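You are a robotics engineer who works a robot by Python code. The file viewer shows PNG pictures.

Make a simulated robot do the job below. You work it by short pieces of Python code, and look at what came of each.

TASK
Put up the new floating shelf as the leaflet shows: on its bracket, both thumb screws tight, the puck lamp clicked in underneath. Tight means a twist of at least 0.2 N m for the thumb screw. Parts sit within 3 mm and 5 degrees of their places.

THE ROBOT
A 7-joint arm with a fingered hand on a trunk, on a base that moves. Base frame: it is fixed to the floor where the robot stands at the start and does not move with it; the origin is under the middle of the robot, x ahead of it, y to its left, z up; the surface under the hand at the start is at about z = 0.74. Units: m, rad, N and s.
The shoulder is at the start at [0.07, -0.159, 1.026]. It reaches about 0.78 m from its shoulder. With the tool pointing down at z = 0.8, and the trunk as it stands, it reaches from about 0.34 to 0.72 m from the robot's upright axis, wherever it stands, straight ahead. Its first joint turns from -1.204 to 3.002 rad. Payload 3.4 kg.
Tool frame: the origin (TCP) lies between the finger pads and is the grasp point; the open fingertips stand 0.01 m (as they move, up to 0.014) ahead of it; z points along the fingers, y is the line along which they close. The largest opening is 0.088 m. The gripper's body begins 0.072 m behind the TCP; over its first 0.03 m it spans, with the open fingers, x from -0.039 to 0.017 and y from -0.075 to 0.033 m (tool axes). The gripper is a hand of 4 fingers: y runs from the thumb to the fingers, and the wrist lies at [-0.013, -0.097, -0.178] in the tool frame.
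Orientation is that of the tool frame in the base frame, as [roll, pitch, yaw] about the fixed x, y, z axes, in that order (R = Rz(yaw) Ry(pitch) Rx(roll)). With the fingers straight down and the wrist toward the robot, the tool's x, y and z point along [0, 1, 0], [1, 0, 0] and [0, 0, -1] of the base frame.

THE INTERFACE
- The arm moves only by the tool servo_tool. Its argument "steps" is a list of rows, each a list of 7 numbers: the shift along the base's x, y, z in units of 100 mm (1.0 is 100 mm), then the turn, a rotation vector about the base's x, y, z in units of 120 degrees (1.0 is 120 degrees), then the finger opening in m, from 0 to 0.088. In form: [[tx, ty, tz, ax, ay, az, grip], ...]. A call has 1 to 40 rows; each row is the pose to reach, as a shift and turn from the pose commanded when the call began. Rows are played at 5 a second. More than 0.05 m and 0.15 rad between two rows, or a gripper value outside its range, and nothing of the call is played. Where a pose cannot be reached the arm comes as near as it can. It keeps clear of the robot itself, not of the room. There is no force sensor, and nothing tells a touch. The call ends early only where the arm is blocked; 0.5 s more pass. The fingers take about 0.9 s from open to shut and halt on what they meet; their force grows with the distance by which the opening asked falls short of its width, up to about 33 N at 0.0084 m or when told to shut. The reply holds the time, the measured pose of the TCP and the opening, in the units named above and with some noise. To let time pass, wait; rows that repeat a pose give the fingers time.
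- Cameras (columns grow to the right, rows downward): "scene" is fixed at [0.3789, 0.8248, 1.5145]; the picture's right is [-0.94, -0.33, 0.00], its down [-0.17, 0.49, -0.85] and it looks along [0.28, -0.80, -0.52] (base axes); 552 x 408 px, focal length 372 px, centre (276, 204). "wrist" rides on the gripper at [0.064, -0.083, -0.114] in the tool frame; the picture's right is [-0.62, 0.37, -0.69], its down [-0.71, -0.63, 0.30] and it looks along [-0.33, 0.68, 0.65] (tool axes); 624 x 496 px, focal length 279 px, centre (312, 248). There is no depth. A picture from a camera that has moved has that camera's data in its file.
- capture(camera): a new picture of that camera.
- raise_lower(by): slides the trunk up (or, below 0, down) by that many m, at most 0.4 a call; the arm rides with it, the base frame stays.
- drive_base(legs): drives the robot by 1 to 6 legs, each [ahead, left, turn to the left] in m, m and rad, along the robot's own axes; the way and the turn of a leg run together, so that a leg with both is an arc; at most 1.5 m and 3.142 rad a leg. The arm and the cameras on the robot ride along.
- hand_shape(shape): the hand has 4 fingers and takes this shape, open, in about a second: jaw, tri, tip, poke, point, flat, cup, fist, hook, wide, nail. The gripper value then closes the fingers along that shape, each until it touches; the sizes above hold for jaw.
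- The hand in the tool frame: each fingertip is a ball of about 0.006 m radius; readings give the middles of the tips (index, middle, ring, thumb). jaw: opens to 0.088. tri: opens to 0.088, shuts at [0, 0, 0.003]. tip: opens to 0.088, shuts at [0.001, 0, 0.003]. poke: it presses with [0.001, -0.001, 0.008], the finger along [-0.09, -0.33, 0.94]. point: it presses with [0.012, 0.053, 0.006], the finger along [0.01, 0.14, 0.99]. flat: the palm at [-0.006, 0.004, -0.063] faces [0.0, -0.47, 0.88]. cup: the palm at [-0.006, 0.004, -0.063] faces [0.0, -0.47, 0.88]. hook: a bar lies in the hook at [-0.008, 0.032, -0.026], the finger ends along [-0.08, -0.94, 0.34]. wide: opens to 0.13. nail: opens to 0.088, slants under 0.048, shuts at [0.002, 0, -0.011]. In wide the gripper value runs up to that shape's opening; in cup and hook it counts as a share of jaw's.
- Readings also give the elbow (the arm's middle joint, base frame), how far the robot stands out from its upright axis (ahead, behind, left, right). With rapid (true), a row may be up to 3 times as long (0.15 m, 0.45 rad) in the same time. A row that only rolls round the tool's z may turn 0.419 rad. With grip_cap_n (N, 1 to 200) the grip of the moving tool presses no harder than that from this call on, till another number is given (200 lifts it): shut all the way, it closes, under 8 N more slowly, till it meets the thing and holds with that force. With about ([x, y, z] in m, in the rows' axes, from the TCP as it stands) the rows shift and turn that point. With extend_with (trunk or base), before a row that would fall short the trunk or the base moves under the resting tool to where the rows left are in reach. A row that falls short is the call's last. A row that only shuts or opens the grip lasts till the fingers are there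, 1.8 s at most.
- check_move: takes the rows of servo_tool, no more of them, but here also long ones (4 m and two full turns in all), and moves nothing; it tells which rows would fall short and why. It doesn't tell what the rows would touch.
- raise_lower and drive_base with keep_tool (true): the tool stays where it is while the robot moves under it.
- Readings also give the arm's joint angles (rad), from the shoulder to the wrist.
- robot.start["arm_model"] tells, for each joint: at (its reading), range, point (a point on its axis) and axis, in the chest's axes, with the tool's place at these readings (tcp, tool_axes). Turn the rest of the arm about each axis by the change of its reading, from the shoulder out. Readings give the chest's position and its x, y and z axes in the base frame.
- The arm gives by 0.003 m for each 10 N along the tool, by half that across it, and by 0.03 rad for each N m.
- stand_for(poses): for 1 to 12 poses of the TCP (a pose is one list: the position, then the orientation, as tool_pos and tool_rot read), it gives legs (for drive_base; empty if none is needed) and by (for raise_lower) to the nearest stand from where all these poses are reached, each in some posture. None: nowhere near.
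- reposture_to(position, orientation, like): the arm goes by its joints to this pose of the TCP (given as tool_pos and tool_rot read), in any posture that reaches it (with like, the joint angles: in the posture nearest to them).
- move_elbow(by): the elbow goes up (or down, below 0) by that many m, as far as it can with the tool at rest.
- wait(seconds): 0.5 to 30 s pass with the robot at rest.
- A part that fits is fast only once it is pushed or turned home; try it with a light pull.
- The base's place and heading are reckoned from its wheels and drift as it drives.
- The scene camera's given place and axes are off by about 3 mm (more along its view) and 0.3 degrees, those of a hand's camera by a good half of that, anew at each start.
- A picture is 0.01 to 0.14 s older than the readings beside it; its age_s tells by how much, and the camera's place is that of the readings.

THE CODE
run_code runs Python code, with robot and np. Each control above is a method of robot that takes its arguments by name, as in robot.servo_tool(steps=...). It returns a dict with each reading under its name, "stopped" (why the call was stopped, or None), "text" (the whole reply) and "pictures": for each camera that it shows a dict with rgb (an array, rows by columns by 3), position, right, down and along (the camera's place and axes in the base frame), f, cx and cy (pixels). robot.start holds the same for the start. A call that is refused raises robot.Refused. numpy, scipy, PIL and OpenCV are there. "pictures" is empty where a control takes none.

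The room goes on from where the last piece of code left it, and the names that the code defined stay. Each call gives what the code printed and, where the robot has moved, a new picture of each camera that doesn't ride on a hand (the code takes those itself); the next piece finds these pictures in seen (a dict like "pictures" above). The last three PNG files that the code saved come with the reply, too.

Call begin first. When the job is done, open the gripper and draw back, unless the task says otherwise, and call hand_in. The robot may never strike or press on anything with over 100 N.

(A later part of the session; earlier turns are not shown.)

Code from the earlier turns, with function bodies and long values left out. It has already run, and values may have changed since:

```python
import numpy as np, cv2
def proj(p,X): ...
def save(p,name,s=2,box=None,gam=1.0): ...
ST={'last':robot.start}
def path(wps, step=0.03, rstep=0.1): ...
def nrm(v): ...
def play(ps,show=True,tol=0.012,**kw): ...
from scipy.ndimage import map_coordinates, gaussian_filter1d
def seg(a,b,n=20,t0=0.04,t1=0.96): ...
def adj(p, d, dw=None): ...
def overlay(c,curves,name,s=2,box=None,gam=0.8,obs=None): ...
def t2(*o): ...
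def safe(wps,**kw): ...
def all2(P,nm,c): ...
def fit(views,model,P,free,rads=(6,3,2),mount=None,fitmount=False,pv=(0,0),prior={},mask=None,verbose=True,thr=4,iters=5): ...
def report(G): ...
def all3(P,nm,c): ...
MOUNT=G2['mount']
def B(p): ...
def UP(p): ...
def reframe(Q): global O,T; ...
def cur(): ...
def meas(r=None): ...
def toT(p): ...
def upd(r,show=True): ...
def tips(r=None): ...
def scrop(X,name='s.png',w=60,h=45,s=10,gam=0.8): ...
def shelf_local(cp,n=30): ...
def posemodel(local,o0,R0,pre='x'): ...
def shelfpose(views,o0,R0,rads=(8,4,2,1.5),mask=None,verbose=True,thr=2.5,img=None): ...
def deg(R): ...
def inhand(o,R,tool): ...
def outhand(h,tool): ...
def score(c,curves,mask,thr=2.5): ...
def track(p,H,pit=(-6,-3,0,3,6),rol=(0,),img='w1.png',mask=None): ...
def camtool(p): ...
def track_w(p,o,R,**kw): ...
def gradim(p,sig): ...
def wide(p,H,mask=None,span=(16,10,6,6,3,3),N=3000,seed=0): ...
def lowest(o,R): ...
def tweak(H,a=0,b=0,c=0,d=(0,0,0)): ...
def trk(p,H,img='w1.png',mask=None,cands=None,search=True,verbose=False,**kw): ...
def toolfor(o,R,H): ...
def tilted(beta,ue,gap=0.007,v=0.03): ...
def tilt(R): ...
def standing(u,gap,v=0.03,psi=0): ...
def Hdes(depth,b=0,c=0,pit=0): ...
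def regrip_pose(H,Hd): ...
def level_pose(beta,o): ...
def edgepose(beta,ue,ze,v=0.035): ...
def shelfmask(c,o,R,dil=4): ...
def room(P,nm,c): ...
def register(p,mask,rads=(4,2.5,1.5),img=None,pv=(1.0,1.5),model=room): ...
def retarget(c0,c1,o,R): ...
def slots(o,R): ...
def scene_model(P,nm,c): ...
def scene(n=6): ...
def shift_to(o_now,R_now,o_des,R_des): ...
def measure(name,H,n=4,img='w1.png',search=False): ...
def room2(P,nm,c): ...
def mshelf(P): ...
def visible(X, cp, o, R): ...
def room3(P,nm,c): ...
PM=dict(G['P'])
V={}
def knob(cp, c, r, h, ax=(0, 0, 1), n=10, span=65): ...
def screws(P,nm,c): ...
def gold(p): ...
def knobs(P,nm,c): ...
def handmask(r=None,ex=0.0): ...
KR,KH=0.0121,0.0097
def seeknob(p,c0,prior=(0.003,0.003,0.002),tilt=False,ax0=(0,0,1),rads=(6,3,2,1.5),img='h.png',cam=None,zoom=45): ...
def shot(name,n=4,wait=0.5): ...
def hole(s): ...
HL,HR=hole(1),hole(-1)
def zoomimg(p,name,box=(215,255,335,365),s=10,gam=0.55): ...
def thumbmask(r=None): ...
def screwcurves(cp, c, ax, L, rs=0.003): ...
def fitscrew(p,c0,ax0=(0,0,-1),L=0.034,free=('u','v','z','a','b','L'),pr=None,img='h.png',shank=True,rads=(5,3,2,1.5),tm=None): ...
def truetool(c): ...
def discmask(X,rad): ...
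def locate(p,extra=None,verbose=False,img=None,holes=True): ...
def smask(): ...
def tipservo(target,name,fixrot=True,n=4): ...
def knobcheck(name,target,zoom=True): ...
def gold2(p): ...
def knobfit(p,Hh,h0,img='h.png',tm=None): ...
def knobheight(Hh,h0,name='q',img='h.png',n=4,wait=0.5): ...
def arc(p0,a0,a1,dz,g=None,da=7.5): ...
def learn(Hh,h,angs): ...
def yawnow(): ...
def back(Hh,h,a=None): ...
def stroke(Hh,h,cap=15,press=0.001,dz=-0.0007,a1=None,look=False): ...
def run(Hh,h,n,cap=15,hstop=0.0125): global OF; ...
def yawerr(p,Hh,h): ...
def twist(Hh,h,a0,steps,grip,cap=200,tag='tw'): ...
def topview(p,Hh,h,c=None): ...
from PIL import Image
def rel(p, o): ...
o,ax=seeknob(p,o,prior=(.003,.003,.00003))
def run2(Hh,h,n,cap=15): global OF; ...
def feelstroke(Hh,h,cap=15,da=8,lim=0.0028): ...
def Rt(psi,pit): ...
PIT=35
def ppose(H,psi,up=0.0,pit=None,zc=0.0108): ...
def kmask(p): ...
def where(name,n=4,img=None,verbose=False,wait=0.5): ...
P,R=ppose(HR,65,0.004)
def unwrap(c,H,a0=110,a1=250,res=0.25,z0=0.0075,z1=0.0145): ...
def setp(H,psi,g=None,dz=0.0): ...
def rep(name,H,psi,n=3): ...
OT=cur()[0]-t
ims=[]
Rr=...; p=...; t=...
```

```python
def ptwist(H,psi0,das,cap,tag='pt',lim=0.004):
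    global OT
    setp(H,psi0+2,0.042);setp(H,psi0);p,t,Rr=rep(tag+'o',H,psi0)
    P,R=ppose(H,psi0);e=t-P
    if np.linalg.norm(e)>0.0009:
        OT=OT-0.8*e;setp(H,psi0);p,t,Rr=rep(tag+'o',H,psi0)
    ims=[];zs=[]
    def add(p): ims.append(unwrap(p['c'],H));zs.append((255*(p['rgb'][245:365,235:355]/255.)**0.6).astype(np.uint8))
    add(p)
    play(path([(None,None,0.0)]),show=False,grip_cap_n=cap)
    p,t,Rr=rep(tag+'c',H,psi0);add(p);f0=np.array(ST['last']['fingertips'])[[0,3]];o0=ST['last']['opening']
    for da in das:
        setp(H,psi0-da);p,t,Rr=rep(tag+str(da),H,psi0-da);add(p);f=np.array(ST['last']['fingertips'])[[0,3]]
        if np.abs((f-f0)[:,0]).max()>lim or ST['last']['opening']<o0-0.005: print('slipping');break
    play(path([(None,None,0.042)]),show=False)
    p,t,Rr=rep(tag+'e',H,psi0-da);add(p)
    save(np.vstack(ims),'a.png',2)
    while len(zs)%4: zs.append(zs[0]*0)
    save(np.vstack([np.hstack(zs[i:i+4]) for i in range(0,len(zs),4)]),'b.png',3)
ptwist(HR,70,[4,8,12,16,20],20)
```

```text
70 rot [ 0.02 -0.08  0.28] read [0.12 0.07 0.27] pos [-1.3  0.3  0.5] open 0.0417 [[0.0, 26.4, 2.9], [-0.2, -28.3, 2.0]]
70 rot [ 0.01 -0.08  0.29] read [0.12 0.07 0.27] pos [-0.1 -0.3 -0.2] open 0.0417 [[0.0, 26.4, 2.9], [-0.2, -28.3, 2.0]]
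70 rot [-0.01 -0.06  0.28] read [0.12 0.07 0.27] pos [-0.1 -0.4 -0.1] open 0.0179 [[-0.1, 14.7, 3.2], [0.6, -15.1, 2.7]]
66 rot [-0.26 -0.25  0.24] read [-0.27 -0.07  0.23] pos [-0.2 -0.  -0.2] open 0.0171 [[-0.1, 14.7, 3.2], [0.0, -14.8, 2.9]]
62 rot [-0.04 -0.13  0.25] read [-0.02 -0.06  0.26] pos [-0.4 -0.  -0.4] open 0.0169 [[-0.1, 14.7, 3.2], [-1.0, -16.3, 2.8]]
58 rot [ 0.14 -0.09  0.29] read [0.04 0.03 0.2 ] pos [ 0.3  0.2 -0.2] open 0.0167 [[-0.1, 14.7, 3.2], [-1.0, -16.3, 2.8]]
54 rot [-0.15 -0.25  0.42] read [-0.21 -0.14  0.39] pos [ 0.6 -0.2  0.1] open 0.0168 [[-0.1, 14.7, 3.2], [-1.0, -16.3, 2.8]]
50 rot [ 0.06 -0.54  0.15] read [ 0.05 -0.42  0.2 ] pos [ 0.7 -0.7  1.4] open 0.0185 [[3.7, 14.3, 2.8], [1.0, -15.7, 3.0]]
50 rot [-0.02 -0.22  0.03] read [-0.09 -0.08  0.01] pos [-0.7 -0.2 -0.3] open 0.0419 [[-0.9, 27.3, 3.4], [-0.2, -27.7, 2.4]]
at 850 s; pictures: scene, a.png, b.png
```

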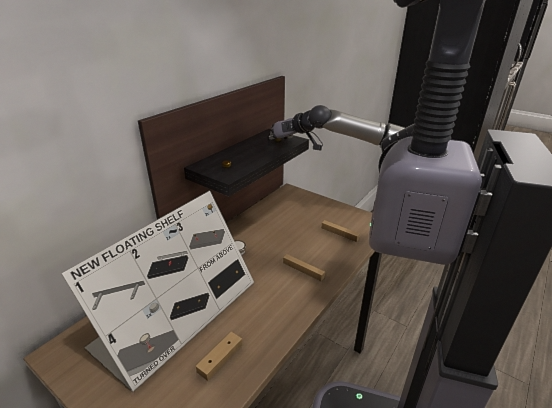

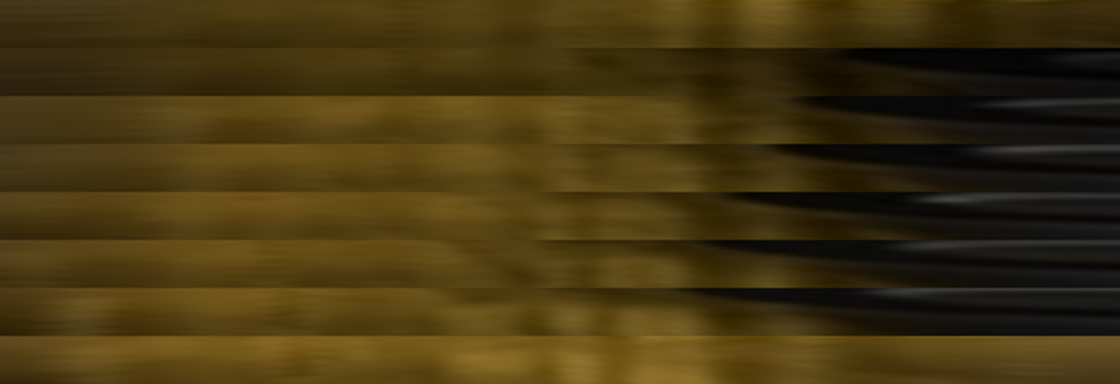

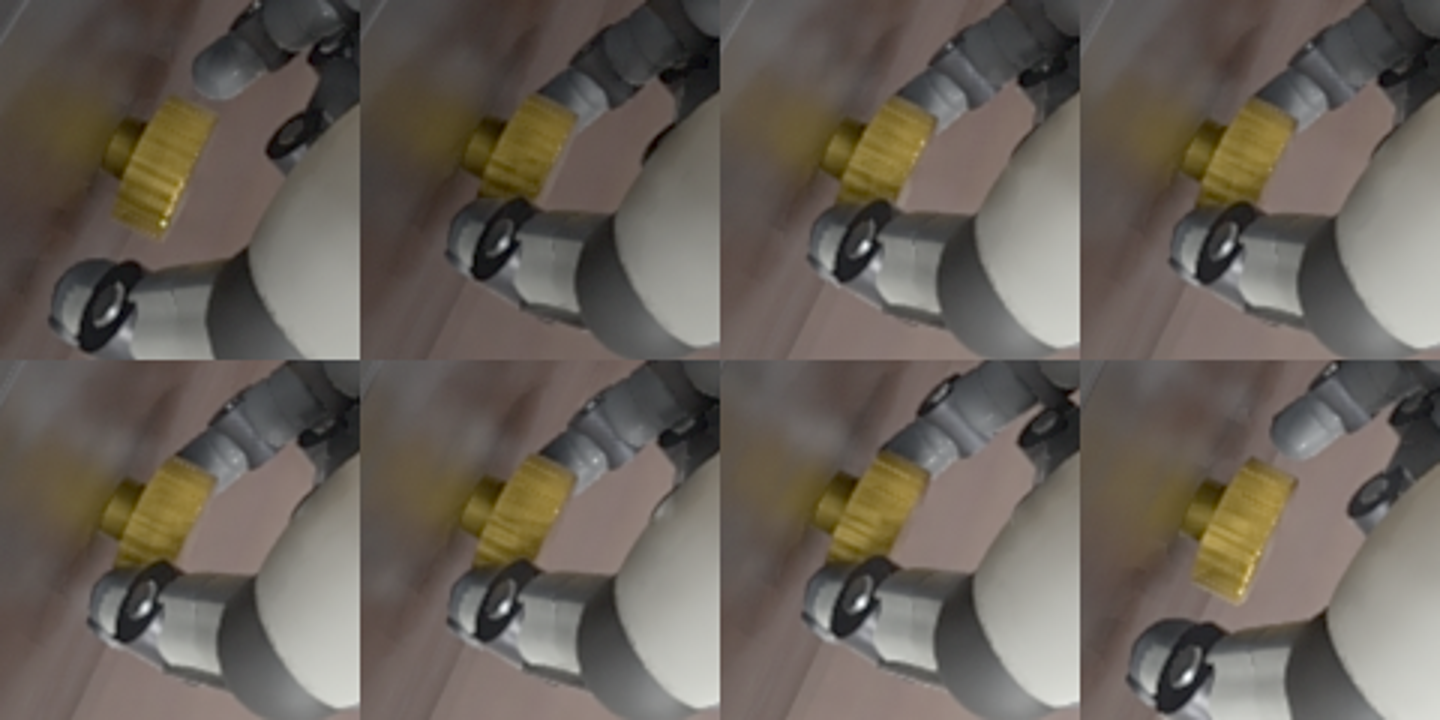

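```python
import matplotlib
matplotlib.use('Agg')
import matplotlib.pyplot as plt
from scipy.ndimage import gaussian_filter1d
def prof(p,H,span=50):
    c=p['c'];d=c['position']-H;ac=np.degrees(np.arctan2(d[1],d[0]))%360
    a0=np.round(ac-span);u=unwrap(c,H,a0,a0+2*span,0.25,0.008,0.0135).astype(float)
    g=np.log(u[...,:2].sum(-1).mean(0)+5);an=a0+np.arange(len(g))*0.25
    return an,g-gaussian_filter1d(g,24),ac
names=['tl1','tl2','b70','b65','b60','b55','b50','b45','pto','ptc','pt4','pt8','pt12','pt16','pt20','pte']
fig,ax=plt.subplots(1,2,figsize=(16,11))
Ns=np.arange(12,70,0.25)
for i,n in enumerate(names):
    an,g,ac=prof(V[n],HR);ax[0].plot(an,g-0.15*i);ax[0].text(118,-0.15*i,n)
    w=np.hanning(len(g));S=np.array([abs(np.sum(w*g*np.exp(-1j*np.radians(an)*N))) for N in Ns])/w.sum()
    ax[1].plot(Ns,S-0.02*i)
ax[0].grid();ax[1].grid();plt.tight_layout();plt.savefig('a.png',dpi=80);plt.close()
```

```text
Traceback (most recent call last):
  File "code107", line 1, in <module>
    import matplotlib
ModuleNotFoundError: No module named 'matplotlib'
at 850 s; pictures: none, as the robot has not moved
```

```python
from scipy.ndimage import gaussian_filter1d
def plot(curves,name,xr,yr,W=1200,Hh=900,xt=10,labels=None):
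    im=np.full((Hh,W,3),255,np.uint8);X=lambda x:((np.array(x)-xr[0])/(xr[1]-xr[0])*W);Y=lambda y:((yr[1]-np.array(y))/(yr[1]-yr[0])*Hh)
    for x in np.arange(np.ceil(xr[0]/xt)*xt,xr[1],xt):
        cv2.line(im,(int(X(x)),0),(int(X(x)),Hh),(220,220,220),1);cv2.putText(im,'%g'%x,(int(X(x))+2,Hh-5),0,0.4,(0,0,0))
    cols=[(200,0,0),(0,130,0),(0,0,200),(150,100,0)]
    for i,(x,y) in enumerate(curves):
        cv2.polylines(im,[np.round(np.c_[X(x),Y(y)]).astype(np.int32)],False,cols[i%4],1,cv2.LINE_AA)
        if labels: cv2.putText(im,str(labels[i]),(2,int(Y(np.median(y)))),0,0.5,cols[i%4])
    Image.fromarray(im).save(name)
def prof(p,H,span=50):
    c=p['c'];d=c['position']-H;ac=np.degrees(np.arctan2(d[1],d[0]))%360
    a0=np.round(ac-span);u=unwrap(c,H,a0,a0+2*span,0.25,0.008,0.0135).astype(float)
    g=np.log(u[...,:2].sum(-1).mean(0)+5);an=a0+np.arange(len(g))*0.25
    return an,g-gaussian_filter1d(g,24),ac
names=['tl1','tl2','b70','b65','b60','b55','b50','b45','pto','ptc','pt4','pt8','pt12','pt16','pt20','pte']
Ns=np.arange(12,70,0.25);C1=[];C2=[]
for i,n in enumerate(names):
    an,g,ac=prof(V[n],HR);C1.append((an,np.clip(g,-.2,.2)-0.2*i))
    w=np.hanning(len(g));S=np.array([abs(np.sum(w*g*np.exp(-1j*np.radians(an)*N))) for N in Ns])/w.sum()
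    C2.append((Ns,S-0.02*i))
plot(C1,'a.png',(110,250),(-3.3,0.3),labels=names);plot(C2,'b.png',(8,70),(-0.32,0.05),xt=4,labels=names)
```

```text
at 850 s; pictures: a.png, b.png
```

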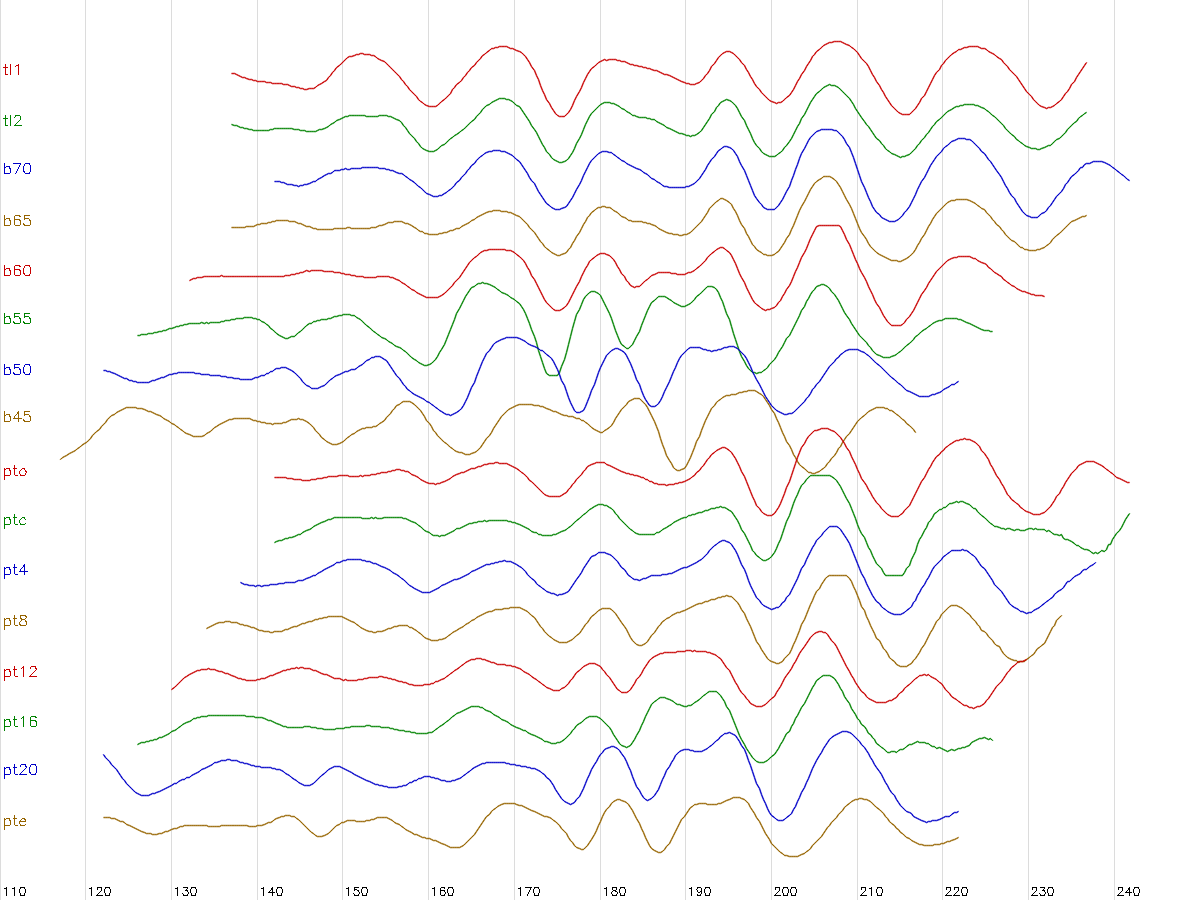

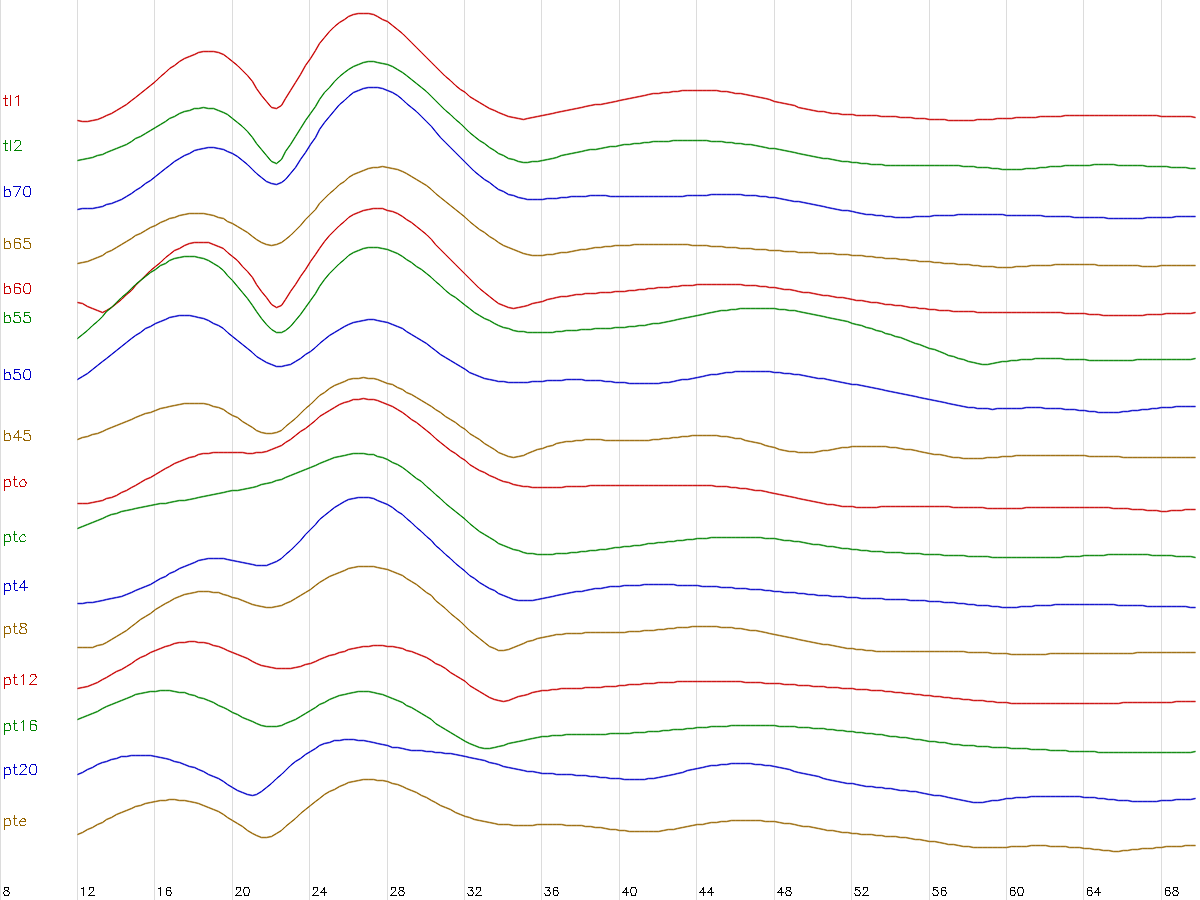

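```python
psi=60
setp(HR,psi,0.042);p,t,Rr=rep('f',HR,psi);P,R=ppose(HR,psi);OT=OT-0.8*(t-P);setp(HR,psi);p,t,Rr=rep('f',HR,psi)
play(path([(None,None,0.0)]),show=False,grip_cap_n=20)
p,t0,R0=rep('f0',HR,psi);C0=cur()[0]
hd=nrm(R[:,2]*[1,1,0]);F=np.c_[hd,R[:,1],[0,0,1]]
def rep2(tag,wait):
    p,t,Rr=where(tag,n=2,wait=wait);f=np.array(ST['last']['fingertips'])[[0,3]]
    print('t',ST['last']['time'],'cmd',np.round((cur()[0]-C0)@F*1e3,1),'moved',np.round((t-t0)@F*1e3,1),'rot',deg(Rr@R0.T),'open',ST['last']['opening'],np.round(f*1e3,1).tolist());return t
for d in (2,4,6):
    play(path([(C0-hd*d*1e-3,None)],step=0.002),show=False)
    t=rep2('f',0);t=rep2('f',0.5);t=rep2('f',2.0)
    if ST['last']['opening']<0.014: break
play(path([(C0,None)],step=0.002),show=False);rep2('f',0.5)
play(path([(None,None,0.042)]),show=False);rep2('f',0.5)
```

```text
60 rot [ 0.09 -0.04  0.14] read [0.07 0.02 0.14] pos [-0.7  0.3 -0.7] open 0.0419 [[-0.9, 27.3, 3.4], [-0.2, -27.7, 2.4]]
60 rot [ 0.08 -0.06  0.14] read [0.07 0.02 0.14] pos [-1.   0.1 -0.2] open 0.0419 [[-0.9, 27.3, 3.4], [-0.2, -27.7, 2.4]]
60 rot [ 0.1  -0.08  0.16] read [0.07 0.02 0.14] pos [-0.6  0.2  0.3] open 0.0189 [[0.5, 14.9, 3.4], [1.0, -14.9, 2.0]]
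t 855.5 cmd [-2. -0.  0.] moved [-0.2  0.1 -0.1] rot [-0.03 -0.04 -0.02] open 0.0189 [[-0.4, 15.7, 3.4], [1.0, -14.9, 2.0]]
t 856.0 cmd [-2. -0.  0.] moved [-0.4 -0.  -0.4] rot [ 0.01 -0.03 -0.07] open 0.0188 [[-0.4, 15.7, 3.4], [0.3, -16.8, 2.1]]
t 858.0 cmd [-2. -0.  0.] moved [-0.5  0.  -0.5] rot [ 0.02 -0.01 -0.05] open 0.0187 [[-0.4, 15.7, 3.4], [0.3, -16.8, 2.1]]
t 858.5 cmd [-4. -0.  0.] moved [-0.7  0.1 -0.4] rot [-0.01 -0.01 -0.06] open 0.0186 [[-0.4, 15.7, 3.4], [0.3, -16.8, 2.1]]
t 859.0 cmd [-4. -0.  0.] moved [-0.9  0.3 -0.4] rot [-0.   -0.02 -0.11] open 0.0186 [[-0.4, 15.7, 3.4], [0.3, -16.8, 2.1]]
t 861.0 cmd [-4. -0.  0.] moved [-1.2  0.2 -0.5] rot [-0.05  0.   -0.05] open 0.0175 [[-0.4, 15.7, 3.4], [0.3, -16.8, 2.1]]
t 861.4 cmd [-6. -0.  0.] moved [-1.3  0.2 -0.6] rot [-0.04 -0.02 -0.08] open 0.0173 [[-0.4, 15.7, 3.4], [0.3, -16.8, 2.1]]
t 861.9 cmd [-6. -0.  0.] moved [-1.5  0.  -0.7] rot [-0.06 -0.01 -0.05] open 0.0173 [[-0.4, 15.7, 3.4], [-0.1, -15.1, 2.6]]
t 863.9 cmd [-6. -0.  0.] moved [-1.4 -0.1 -0.7] rot [-0.04 -0.02 -0.08] open 0.0173 [[-0.4, 15.7, 3.4], [-0.1, -15.1, 2.6]]
t 865.4 cmd [ 0. -0.  0.] moved [-0.1  0.   0.3] rot [-0.06  0.16  0.07] open 0.0173 [[-0.4, 15.7, 3.4], [0.4, -15.7, 1.5]]
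t 867.3 cmd [ 0. -0.  0.] moved [ 1.  -0.1  0.7] rot [-0.05  0.01  0.02] open 0.0421 [[0.0, 27.0, 4.5], [0.1, -27.7, 2.2]]
at 867 s; pictures: scene
```

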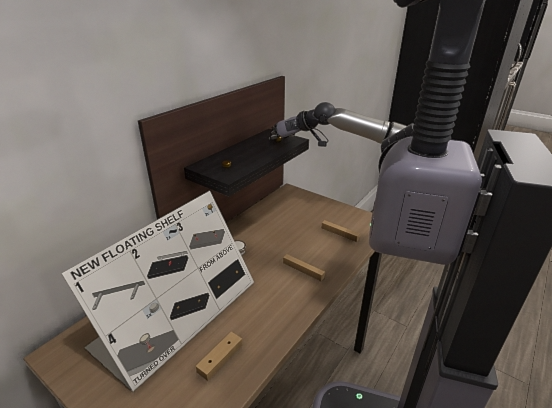

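```python
def knurl(names,H,name='a.png'):
    C1=[]
    for i,n in enumerate(names):
        an,g,ac=prof(V[n],H);C1.append((an,np.clip(g,-.2,.2)-0.25*i))
    plot(C1,name,(120,250),(-0.25*len(names),0.3),Hh=70*len(names)+80,xt=5,labels=names)
das=[2,4,6,8,10,12,14]
ptwist(HR,72,das,200,tag='pu',lim=0.003)
knurl([n for n in ['puo','puc']+['pu%d'%d for d in das]+['pue'] if n in V],HR)
```

```text
72 rot [ 0.02 -0.12  0.34] read [0.05 0.1  0.35] pos [0.5 0.1 1. ] open 0.0421 [[0.0, 27.0, 4.5], [0.1, -27.7, 2.2]]
72 rot [ 0.04 -0.1   0.32] read [0.05 0.1  0.35] pos [ 0.1 -0.3 -1. ] open 0.0421 [[0.0, 27.0, 4.5], [0.1, -27.7, 2.2]]
72 rot [ 0.09 -0.13  0.34] read [0.15 0.07 0.32] pos [ 0.2 -0.8 -0.5] open 0.013 [[0.0, 15.0, 3.9], [0.2, -14.4, 2.2]]
70 rot [-0.03 -0.42  0.16] read [-0.13 -0.2   0.07] pos [ 0.2 -0.5 -0.4] open 0.0127 [[0.0, 15.0, 3.9], [0.7, -15.3, 2.0]]
68 rot [ 0.12 -0.43  0.39] read [ 0.2  -0.27  0.32] pos [ 0.2 -0.4 -0.5] open 0.0127 [[0.0, 15.0, 3.9], [0.7, -15.3, 2.0]]
66 rot [ 0.26 -0.21  0.39] read [ 0.17 -0.08  0.34] pos [ 0.2 -0.2 -0.8] open 0.0131 [[0.0, 15.0, 3.9], [-1.6, -14.9, 3.0]]
64 rot [ 0.24 -0.42  0.28] read [ 0.34 -0.17  0.22] pos [ 0.3  0.3 -0.8] open 0.0133 [[0.6, 13.7, 3.4], [-1.6, -14.9, 3.0]]
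62 rot [ 0.09 -0.2   0.14] read [ 0.05 -0.09  0.14] pos [ 1.3 -0.6 -0.3] open 0.0132 [[0.6, 13.7, 3.4], [-0.7, -13.9, 1.3]]
60 rot [ 0.15 -0.28  0.45] read [-0.01 -0.19  0.36] pos [ 1.4 -0.6 -0.5] open 0.0131 [[0.6, 13.7, 3.4], [1.1, -14.7, 2.1]]
58 rot [ 0.2  -0.17  0.52] read [ 0.18 -0.12  0.48] pos [ 1.5 -0.7 -0.2] open 0.0129 [[0.6, 13.7, 3.4], [1.1, -14.7, 2.1]]
58 rot [ 0.2  -0.23  0.22] read [ 0.15 -0.1   0.15] pos [-0.6  0.5  0.4] open 0.0428 [[0.0, 27.2, 3.6], [0.3, -27.7, 3.3]]
at 885 s; pictures: scene, b.png, a.png
```

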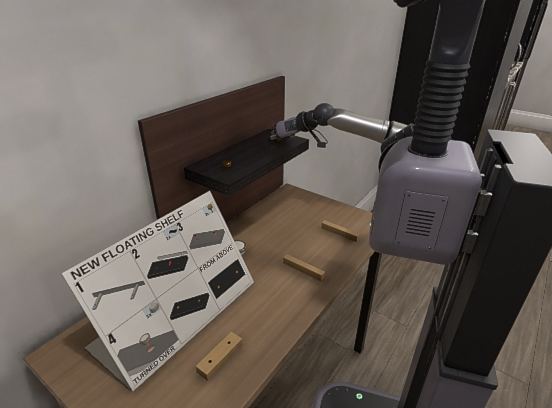

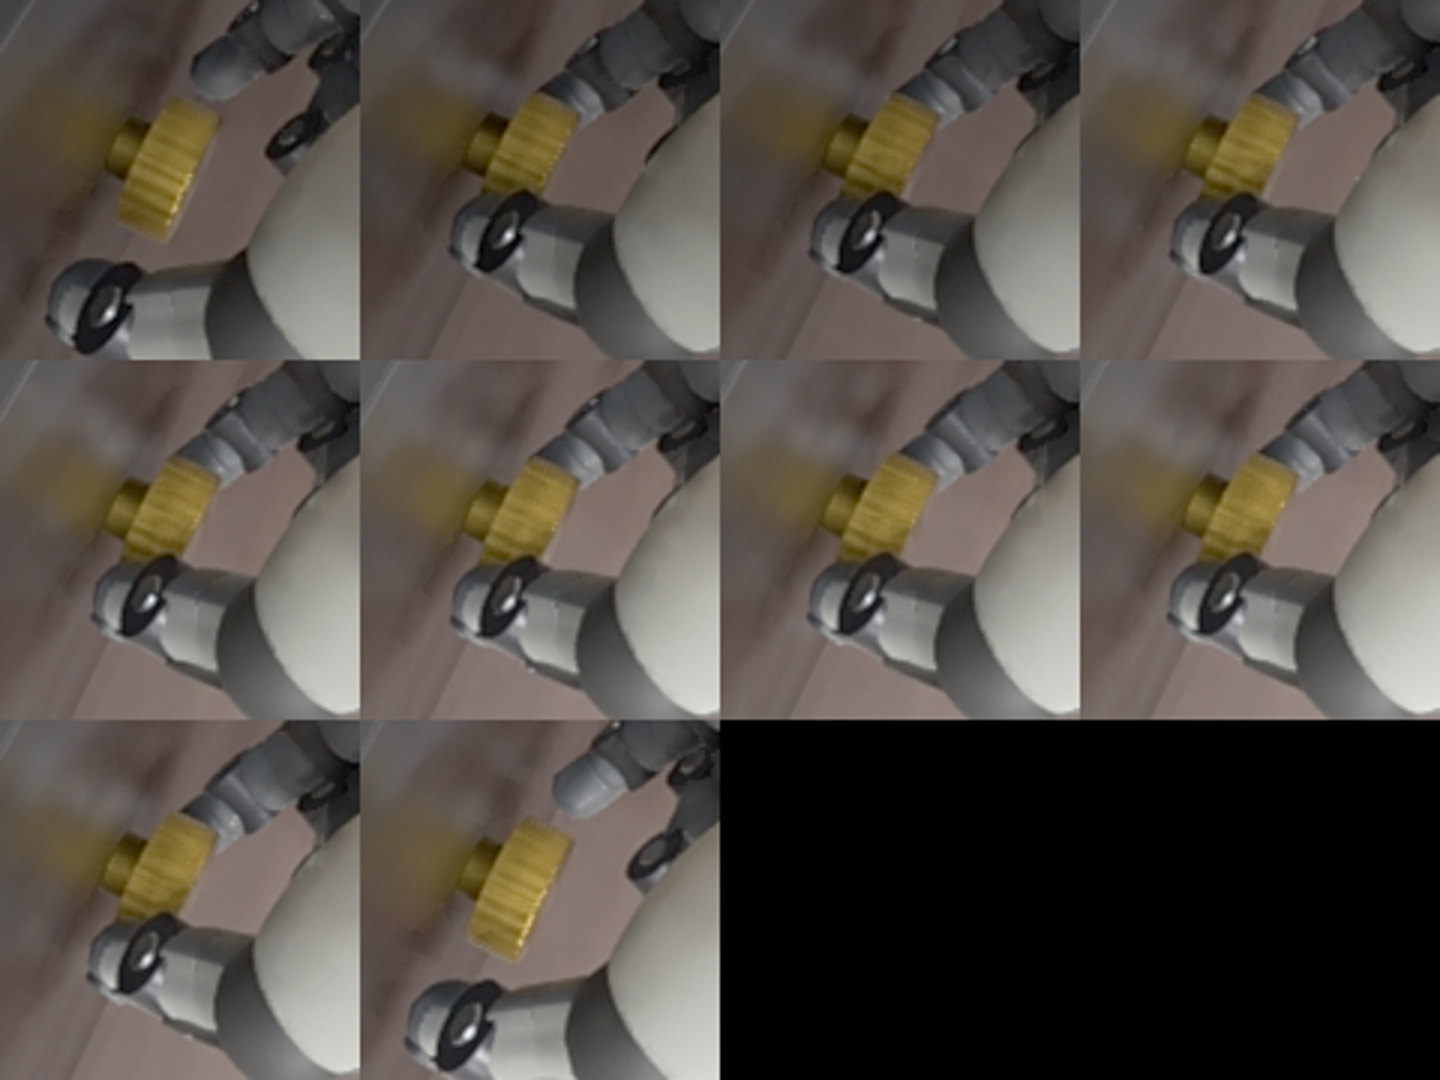

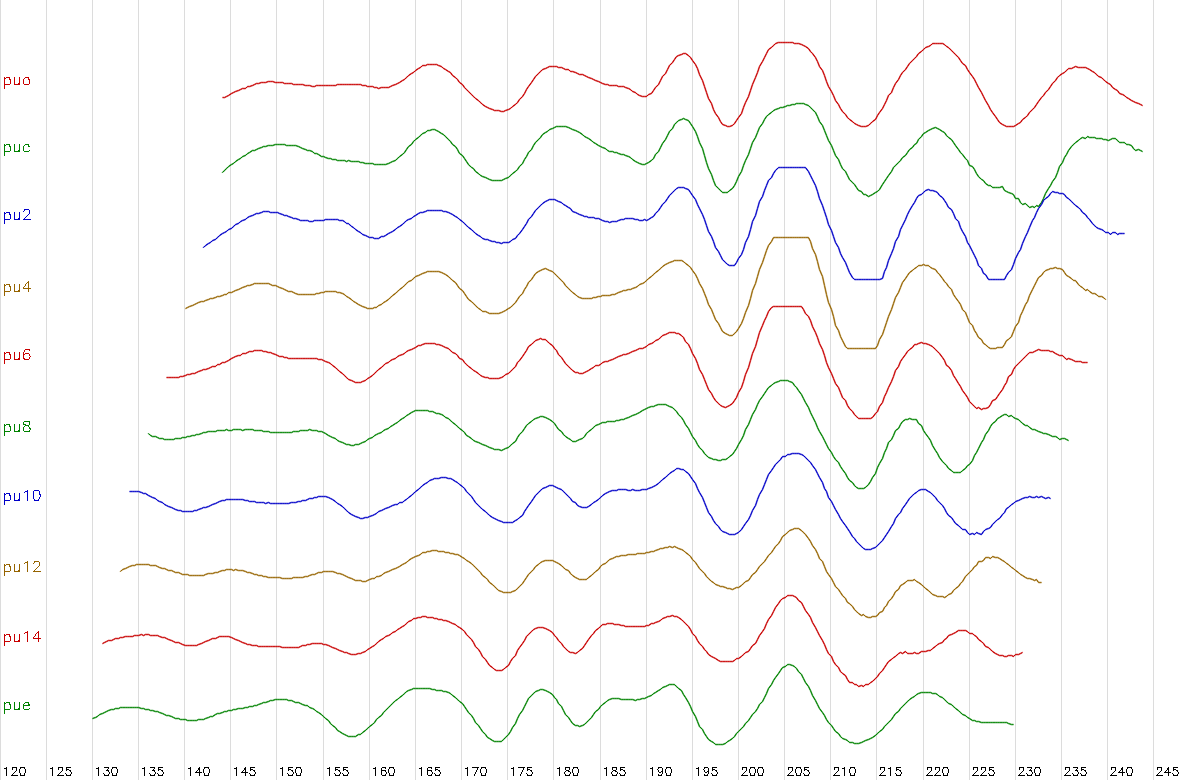

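```python
def qtwist(H,psi0,da,cap=200,tag='q',rstep=0.14,shift=(0,0,0),pit1=None,hold=0):
    global OT
    setp(H,psi0,0.042);p,t,Rr=where(tag+'o',n=2);P,R=ppose(H,psi0);e=t-P
    for k in range(2):
        if np.linalg.norm(e)>0.0008:
            OT=OT-0.7*e;setp(H,psi0);p,t,Rr=where(tag+'o',n=2);e=t-P
    play(path([(None,None,0.0)]),show=False,grip_cap_n=cap)
    p,t,Rr=rep(tag+'c',H,psi0,n=2)
    P,R=ppose(H,psi0-da,pit=pit1);hd=nrm(R[:,2]*[1,1,0]);F=np.c_[hd,R[:,1],[0,0,1]]
    play(path([(P+OT+F@np.array(shift),R)],step=0.01,rstep=rstep),show=False)
    out=[]
    for w,tg in [(0,'1'),(0.5,'2')]+([(hold,'3')] if hold else []):
        p,t,Rr=where(tag+tg,n=2,wait=w);out.append((t,Rr,ST['last']['opening'],np.array(ST['last']['fingertips'])[[0,3]]))
    play(path([(None,None,0.042)]),show=False);p,te,Re=where(tag+'e',n=3)
    for t,Rr,o,f in out:
        d=deg(Rr@Re.T);print('  give deg',np.round(np.array(d)@F,2),'=> Nm %.2f'%(np.radians(d[2])/0.03),'lag',np.round((t-te)@F*1e3,1),'rel knob',np.round((t-P)@F*1e3,1),'open',o,np.round(f*1e3,1).tolist())
    zs=[(255*(V[tag+k]['rgb'][245:365,235:355]/255.)**0.6).astype(np.uint8) for k in 'c12e'];save(np.hstack(zs),'b.png',3)
    knurl([tag+k for k in 'oc12e'],H)
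qtwist(HR,72,20)
```

```text
72 rot [0.07 0.   0.07] read [0.09 0.21 0.01] pos [ 0.  -1.3  0. ] open 0.0149 [[-0.2, 15.9, 4.5], [0.1, -13.9, 1.9]]
  give deg [ 0.24 -0.    0.32] => Nm 0.19 lag [ 1.8  0.7 -0.6] rel knob [ 1.8 -0.3 -1.3] open 0.0146 [[-0.3, 14.8, 2.8], [-2.0, -15.3, 2.0]]
  give deg [ 0.29 -0.01  0.24] => Nm 0.14 lag [ 2.   0.6 -0.5] rel knob [ 1.9 -0.4 -1.2] open 0.0145 [[-0.3, 14.8, 2.8], [-2.0, -15.3, 2.0]]
at 895 s; pictures: scene, b.png, a.png
```

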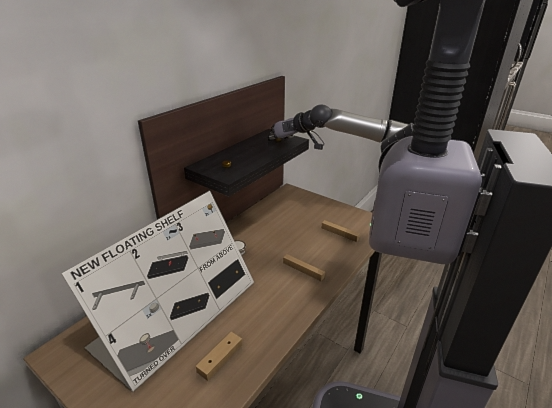

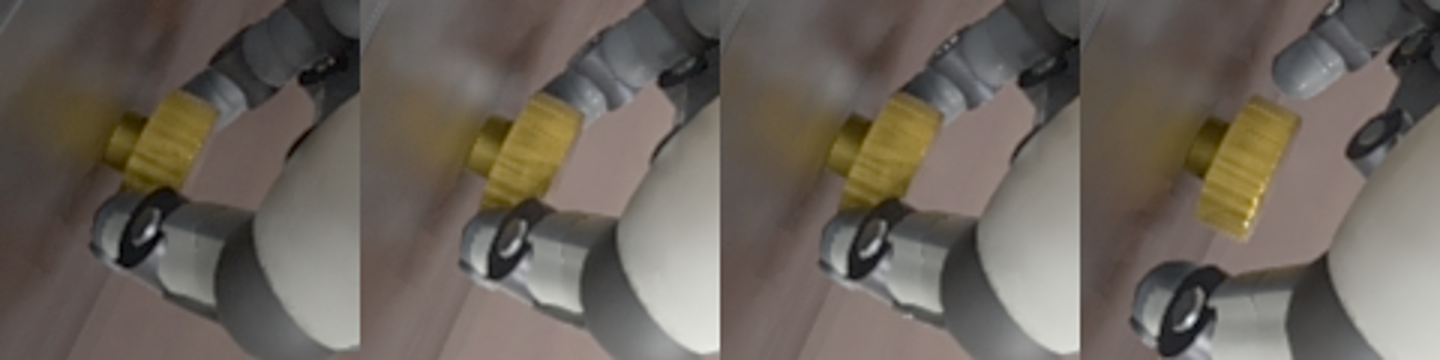

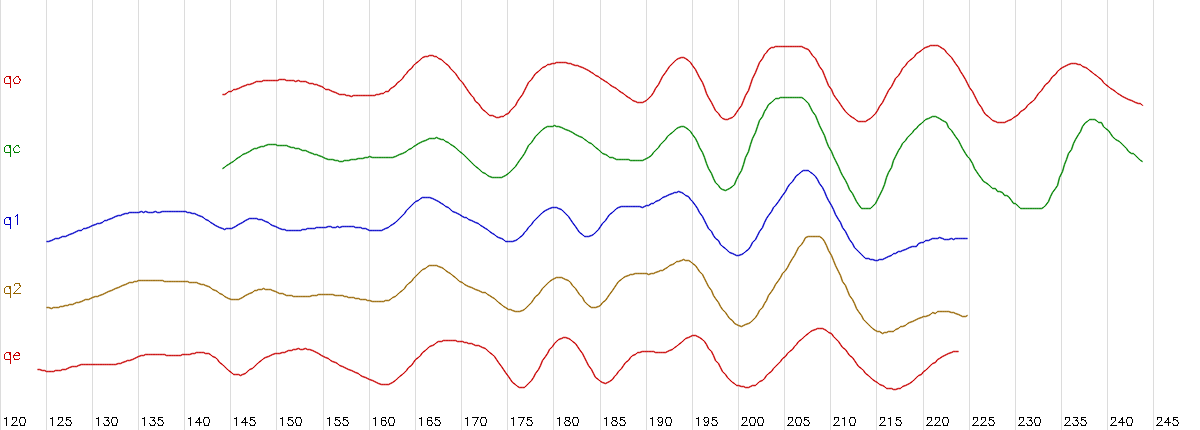

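```python
safe([(cur()[0]+[0,0,0.025],None,0.06)],step=0.01)
TH=np.array(ST['last']['fingertips'])[3];print(ST['last']['fingertips'])
TH=np.array([0.0,TH[1],0.002])
def thumbpose(H,psi,pit,al,d,zc=0.0108):
    R=Rt(psi,pit);hd=nrm(R[:,2]*[1,1,0]);y=R[:,1];a=np.radians(al)
    n=y*np.cos(a)-hd*np.sin(a);tt=-hd*np.cos(a)-y*np.sin(a)
    return H+[0,0,zc]-n*d-R@TH,R,n,tt
P,R,n_,t_=thumbpose(HR,50,30,15,0.022)
safe([(P+OT+[0,0,0.025],R),(P+OT+[0,0,0.006],R)],step=0.008,rstep=0.06)
p,t,Rr=where('r0',img='h.png',verbose=True);print((t-P)*1e3,deg(Rr@R.T));OT=cur()[0]-t
safe([(P+OT,R)],step=0.004)
p,t,Rr=where('r1',verbose=True);print((t-P)*1e3,deg(Rr@R.T));OT=cur()[0]-t
zoomimg(p,'a.png',(195,235,365,395),7)
```

```text
t 896.0 stop None pos [ 0.841  -0.0799  1.0644] err [-0.1  0.6 -1.2] rerr [-0.   0.2 -0.1] open 0.0566 q [ 2.42  1.92  0.91  1.96 -2.22 -0.8  -0.67]
[[-0.0004, 0.0366, 0.0029], [-0.0064, -0.0024, -0.0405], [-0.0217, -0.0064, -0.047], [-0.0012, -0.0361, 0.0018]]
t 897.8 stop None pos [ 0.8542 -0.0732  1.0466] err [-1.4 -0.   0.7] rerr [-0.1  0.3  0. ] open 0.0566 q [ 2.44  1.88  0.77  1.95 -2.48 -0.72 -0.46]
n 48 med 0.11 in<.7 0.83 
g pR:1/0.0 pT:9/0.1 sFP:7/0.0 sFT:12/-0.0 sBT:9/0.1 sRT:10/-0.0
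[[ 0.5  0.1 -1.2  0.6 -2.4 -2.4]] [0.05 0.34 0.05 0.32 0.34 0.65]
[-0.4927 -1.1003  6.0899] [0.   0.14 0.04]
t 899.1 stop None pos [ 0.8566 -0.0716  1.0395] err [ 0.5  0.4 -0.3] rerr [ 0.   0.2 -0. ] open 0.0566 q [ 2.44  1.88  0.75  1.95 -2.5  -0.71 -0.44]
n 44 med 0.052 in<.7 0.77 
g pT:8/-0.0 sFP:9/0.0 sFT:11/0.0 sBT:7/0.8 sRT:9/-0.0
[[ 0.1  0.5 -0.7  0.9 -4.5 -0.6]] [0.05 0.59 0.06 0.37 0.37 0.63]
[ 0.0225  0.26   -0.2357] [-0.05  0.08  0.1 ]
at 900 s; pictures: scene, h.png, a.png
```

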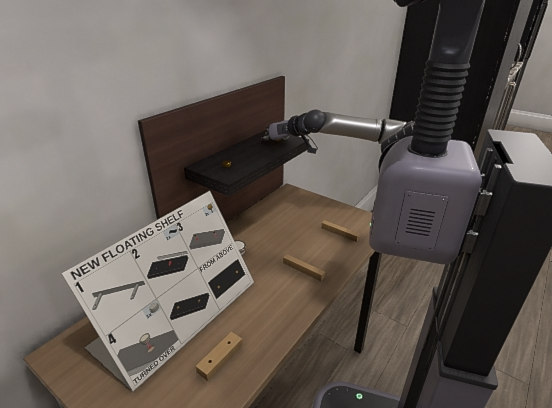

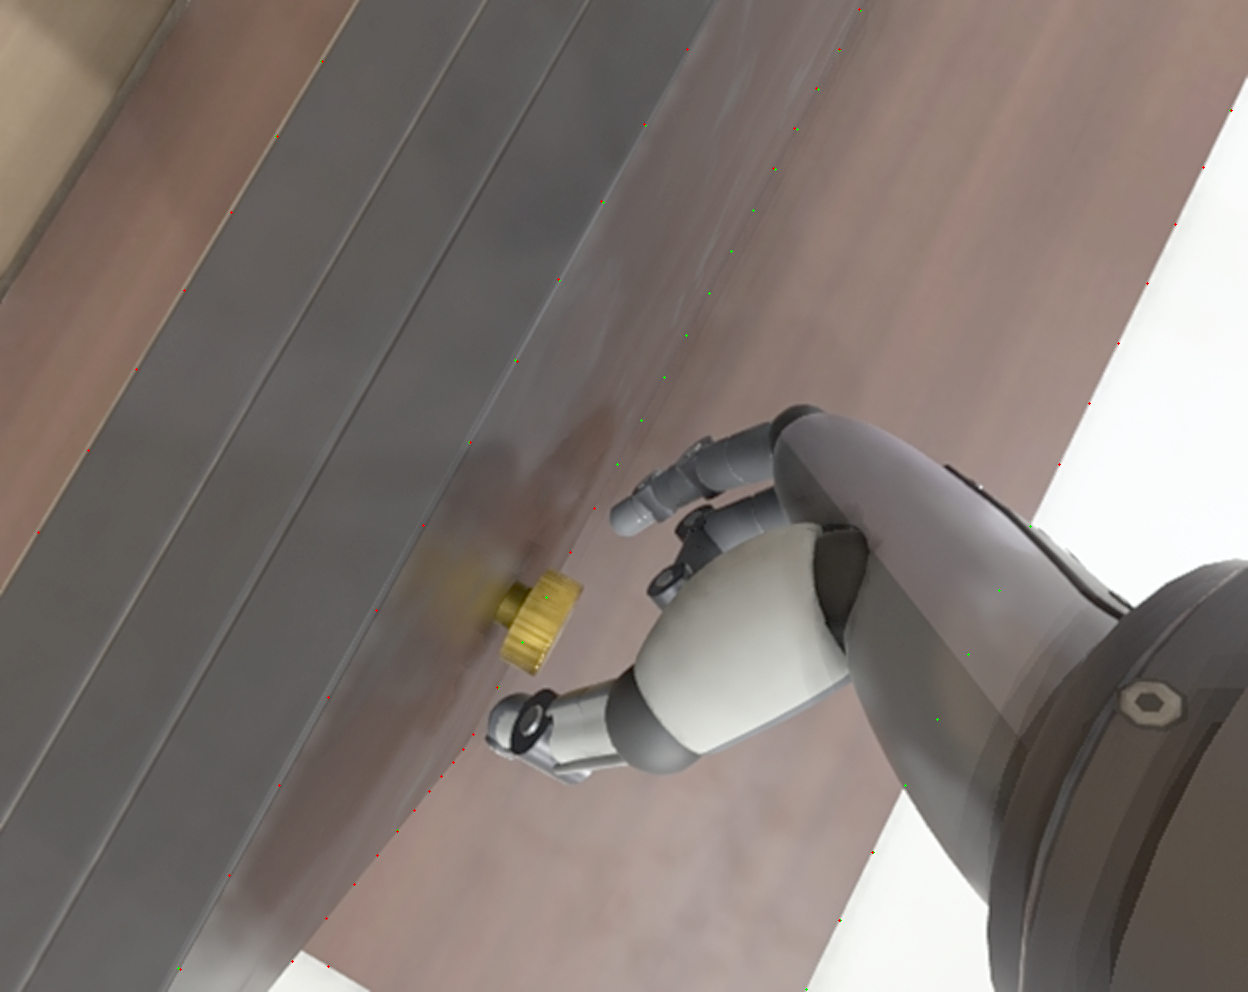

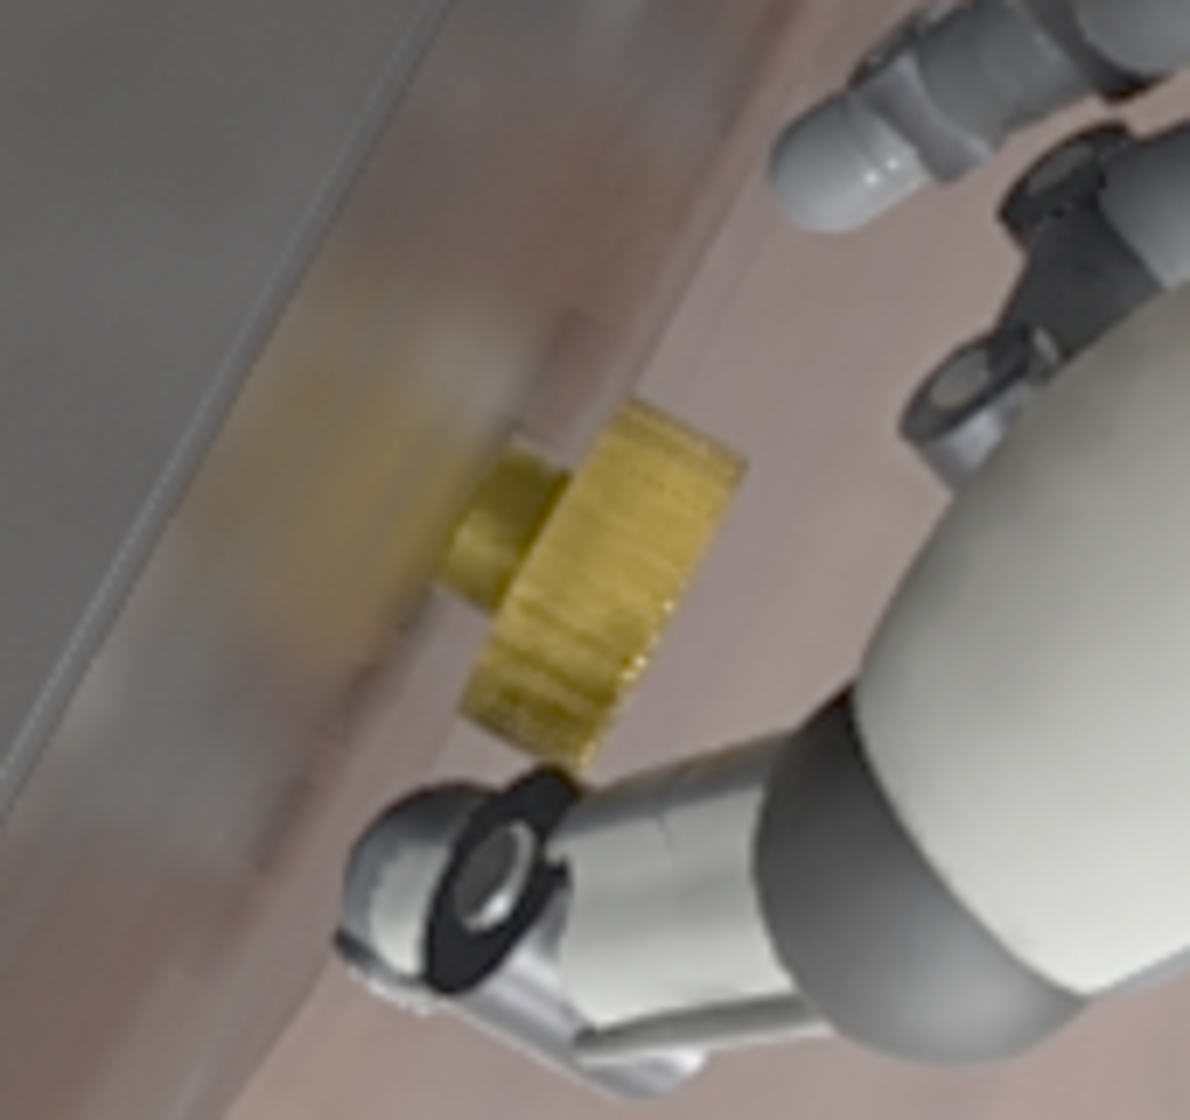

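```python
def where2(name,H,n=2,wait=0.5,img=None,verbose=False):
    p=shot(name,n=n,wait=wait);q=dict(p);q['mask']=p['hm']
    def m(P,nm,c):
        M=room3(P,nm,c);M.pop('shL',0);M.pop('shR',0);M.pop('sBT',0)
        d=c['position']-H;ex=nrm(d*[1,1,0]);ey=np.cross([0,0,1],ex);s=KR/np.linalg.norm(d[:2])
        for k,sg in (('k1',1),('k2',-1)):
            o=H+KR*(ex*s+sg*ey*np.sqrt(1-s*s));M[k]=seg(o+[0,0,0.0075],o+[0,0,0.0143],6,0,1)
        return M
    G=fit({'g':q},m,PM,[],rads=(4,2.5,1.5),pv=(1.0,1.5),thr=2.5,verbose=False)
    if verbose: report(G);print(np.round(G['DW'],1),np.round(G['sd'],2))
    c=G['cams']['g']
    if img: overlay(c,m(PM,'g',p),img,2,None,0.6,G['obs']['g'])
    t,R=truetool(c);p['c']=c;p['true']=(t,R);return p,t,R
p,t,Rr=where2('r2',HR,verbose=True);print((t-P)*1e3,deg(Rr@R.T))
OT=cur()[0]-t;DR0=np.array(deg(Rr@R.T))
KS=np.diag([1/0.15e-3,1/0.15e-3,1/0.3e-3])
LOG=[]
def rubrep(H,tag,n=2,wait=0.3):
    p,t,Rr=where2(tag,H,n=n,wait=0.5 if wait else 0);Pc,Rc=cur()
    f=np.array(ST['last']['fingertips'])[3];c=t+Rr@f-(H+[0,0,0.0108]);d=np.linalg.norm(c[:2]);nn=-nrm(c*[1,1,0]);tt=np.cross([0,0,-1],-nn)
    F=Rc@KS@Rc.T@(Pc-OT-t)   # force on the knob
    M=-np.radians(np.array(deg(Rr@Rc.T))-DR0)/0.03   # moment about TCP, put on the world
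    arm=(H+[0,0,0.0108]+c+nn*0.005-t);Mp=np.cross(arm,F)
    hd=nrm(Rc[:,2]*[1,1,0]);al=np.degrees(np.arctan2(c@hd,-c@Rc[:,1]))
    print(tag,'N %.1f T %.1f Fz %.1f'%(F@nn,F@tt,F[2]),'| torque %.2f'%(F@tt*0.0115),'| d %.1f al %.1f z %.1f'%(d*1e3,al,c[2]*1e3),'| thumb',np.round((f-TH)*1e3,1),'| M',np.round(M,2),'from F',np.round(Mp,2),'open',ST['last']['opening'])
    LOG.append((tag,F,M,Mp,c));return dict(N=F@nn,T=F@tt,F=F,d=d,al=al,z=c[2],f=f,p=p)
def rubgo(dn,dt,dz=0): play(path([(P+OT+n_*(0.005+dn)+t_*dt+[0,0,dz],R)],step=0.002),show=False)
tags=[]
for dn in (0,0.002,0.004,0.006):
    rubgo(dn,0);s=rubrep(HR,'n%d'%(dn*1e3));tags.append('n%d'%(dn*1e3))
    if abs(s['z'])>0.003 or abs(s['al']-15)>15: break
def strip(tags,name='b.png',box=(225,255,335,385),s=3,nx=4):
    zs=[(255*(V[k]['rgb'][box[1]:box[3],box[0]:box[2]]/255.)**0.6).astype(np.uint8) for k in tags]
    while len(zs)%nx: zs.append(zs[0]*0)
    save(np.vstack([np.hstack(zs[i:i+nx]) for i in range(0,len(zs),nx)]),name,s)
strip(tags)
```

```text
g pT:8/-0.1 sFP:9/-0.0 sFT:11/0.1 sRT:10/-0.0 k2:6/0.0
[[ 0.2 -0.3 -0.7  1.1 -4.  -0.1]] [0.05 0.12 0.06 0.32 0.37 0.65]
[ 0.0708 -0.5145 -0.3039] [-0.04  0.11  0.13]
n0 N -1.2 T 1.7 Fz -0.1 | torque 0.02 | d 17.5 al 19.9 z -0.5 | thumb [-0.1 -0.3  1.3] | M [ 0.01 -0.01  0.02] from F [ 0.    0.   -0.04] open 0.0611
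n2 N 3.8 T 6.5 Fz -3.6 | torque 0.07 | d 17.5 al 18.1 z 0.6 | thumb [-0.2 -1.9 -0.3] | M [-0.03 -0.01  0.07] from F [ 0.1  -0.07 -0.25] open 0.0589
n4 N 13.3 T 4.1 Fz -1.2 | torque 0.05 | d 17.2 al 18.8 z -0.7 | thumb [ 0.3 -2.   0.3] | M [-0.02  0.01  0.07] from F [ 0.05 -0.03 -0.27] open 0.0589
n6 N 26.7 T 4.0 Fz -4.6 | torque 0.05 | d 17.1 al 17.7 z -1.2 | thumb [ 1.4 -2.   0.3] | M [-0.02 -0.02  0.11] from F [ 0.18 -0.11 -0.4 ] open 0.0587
at 905 s; pictures: scene, b.png
```

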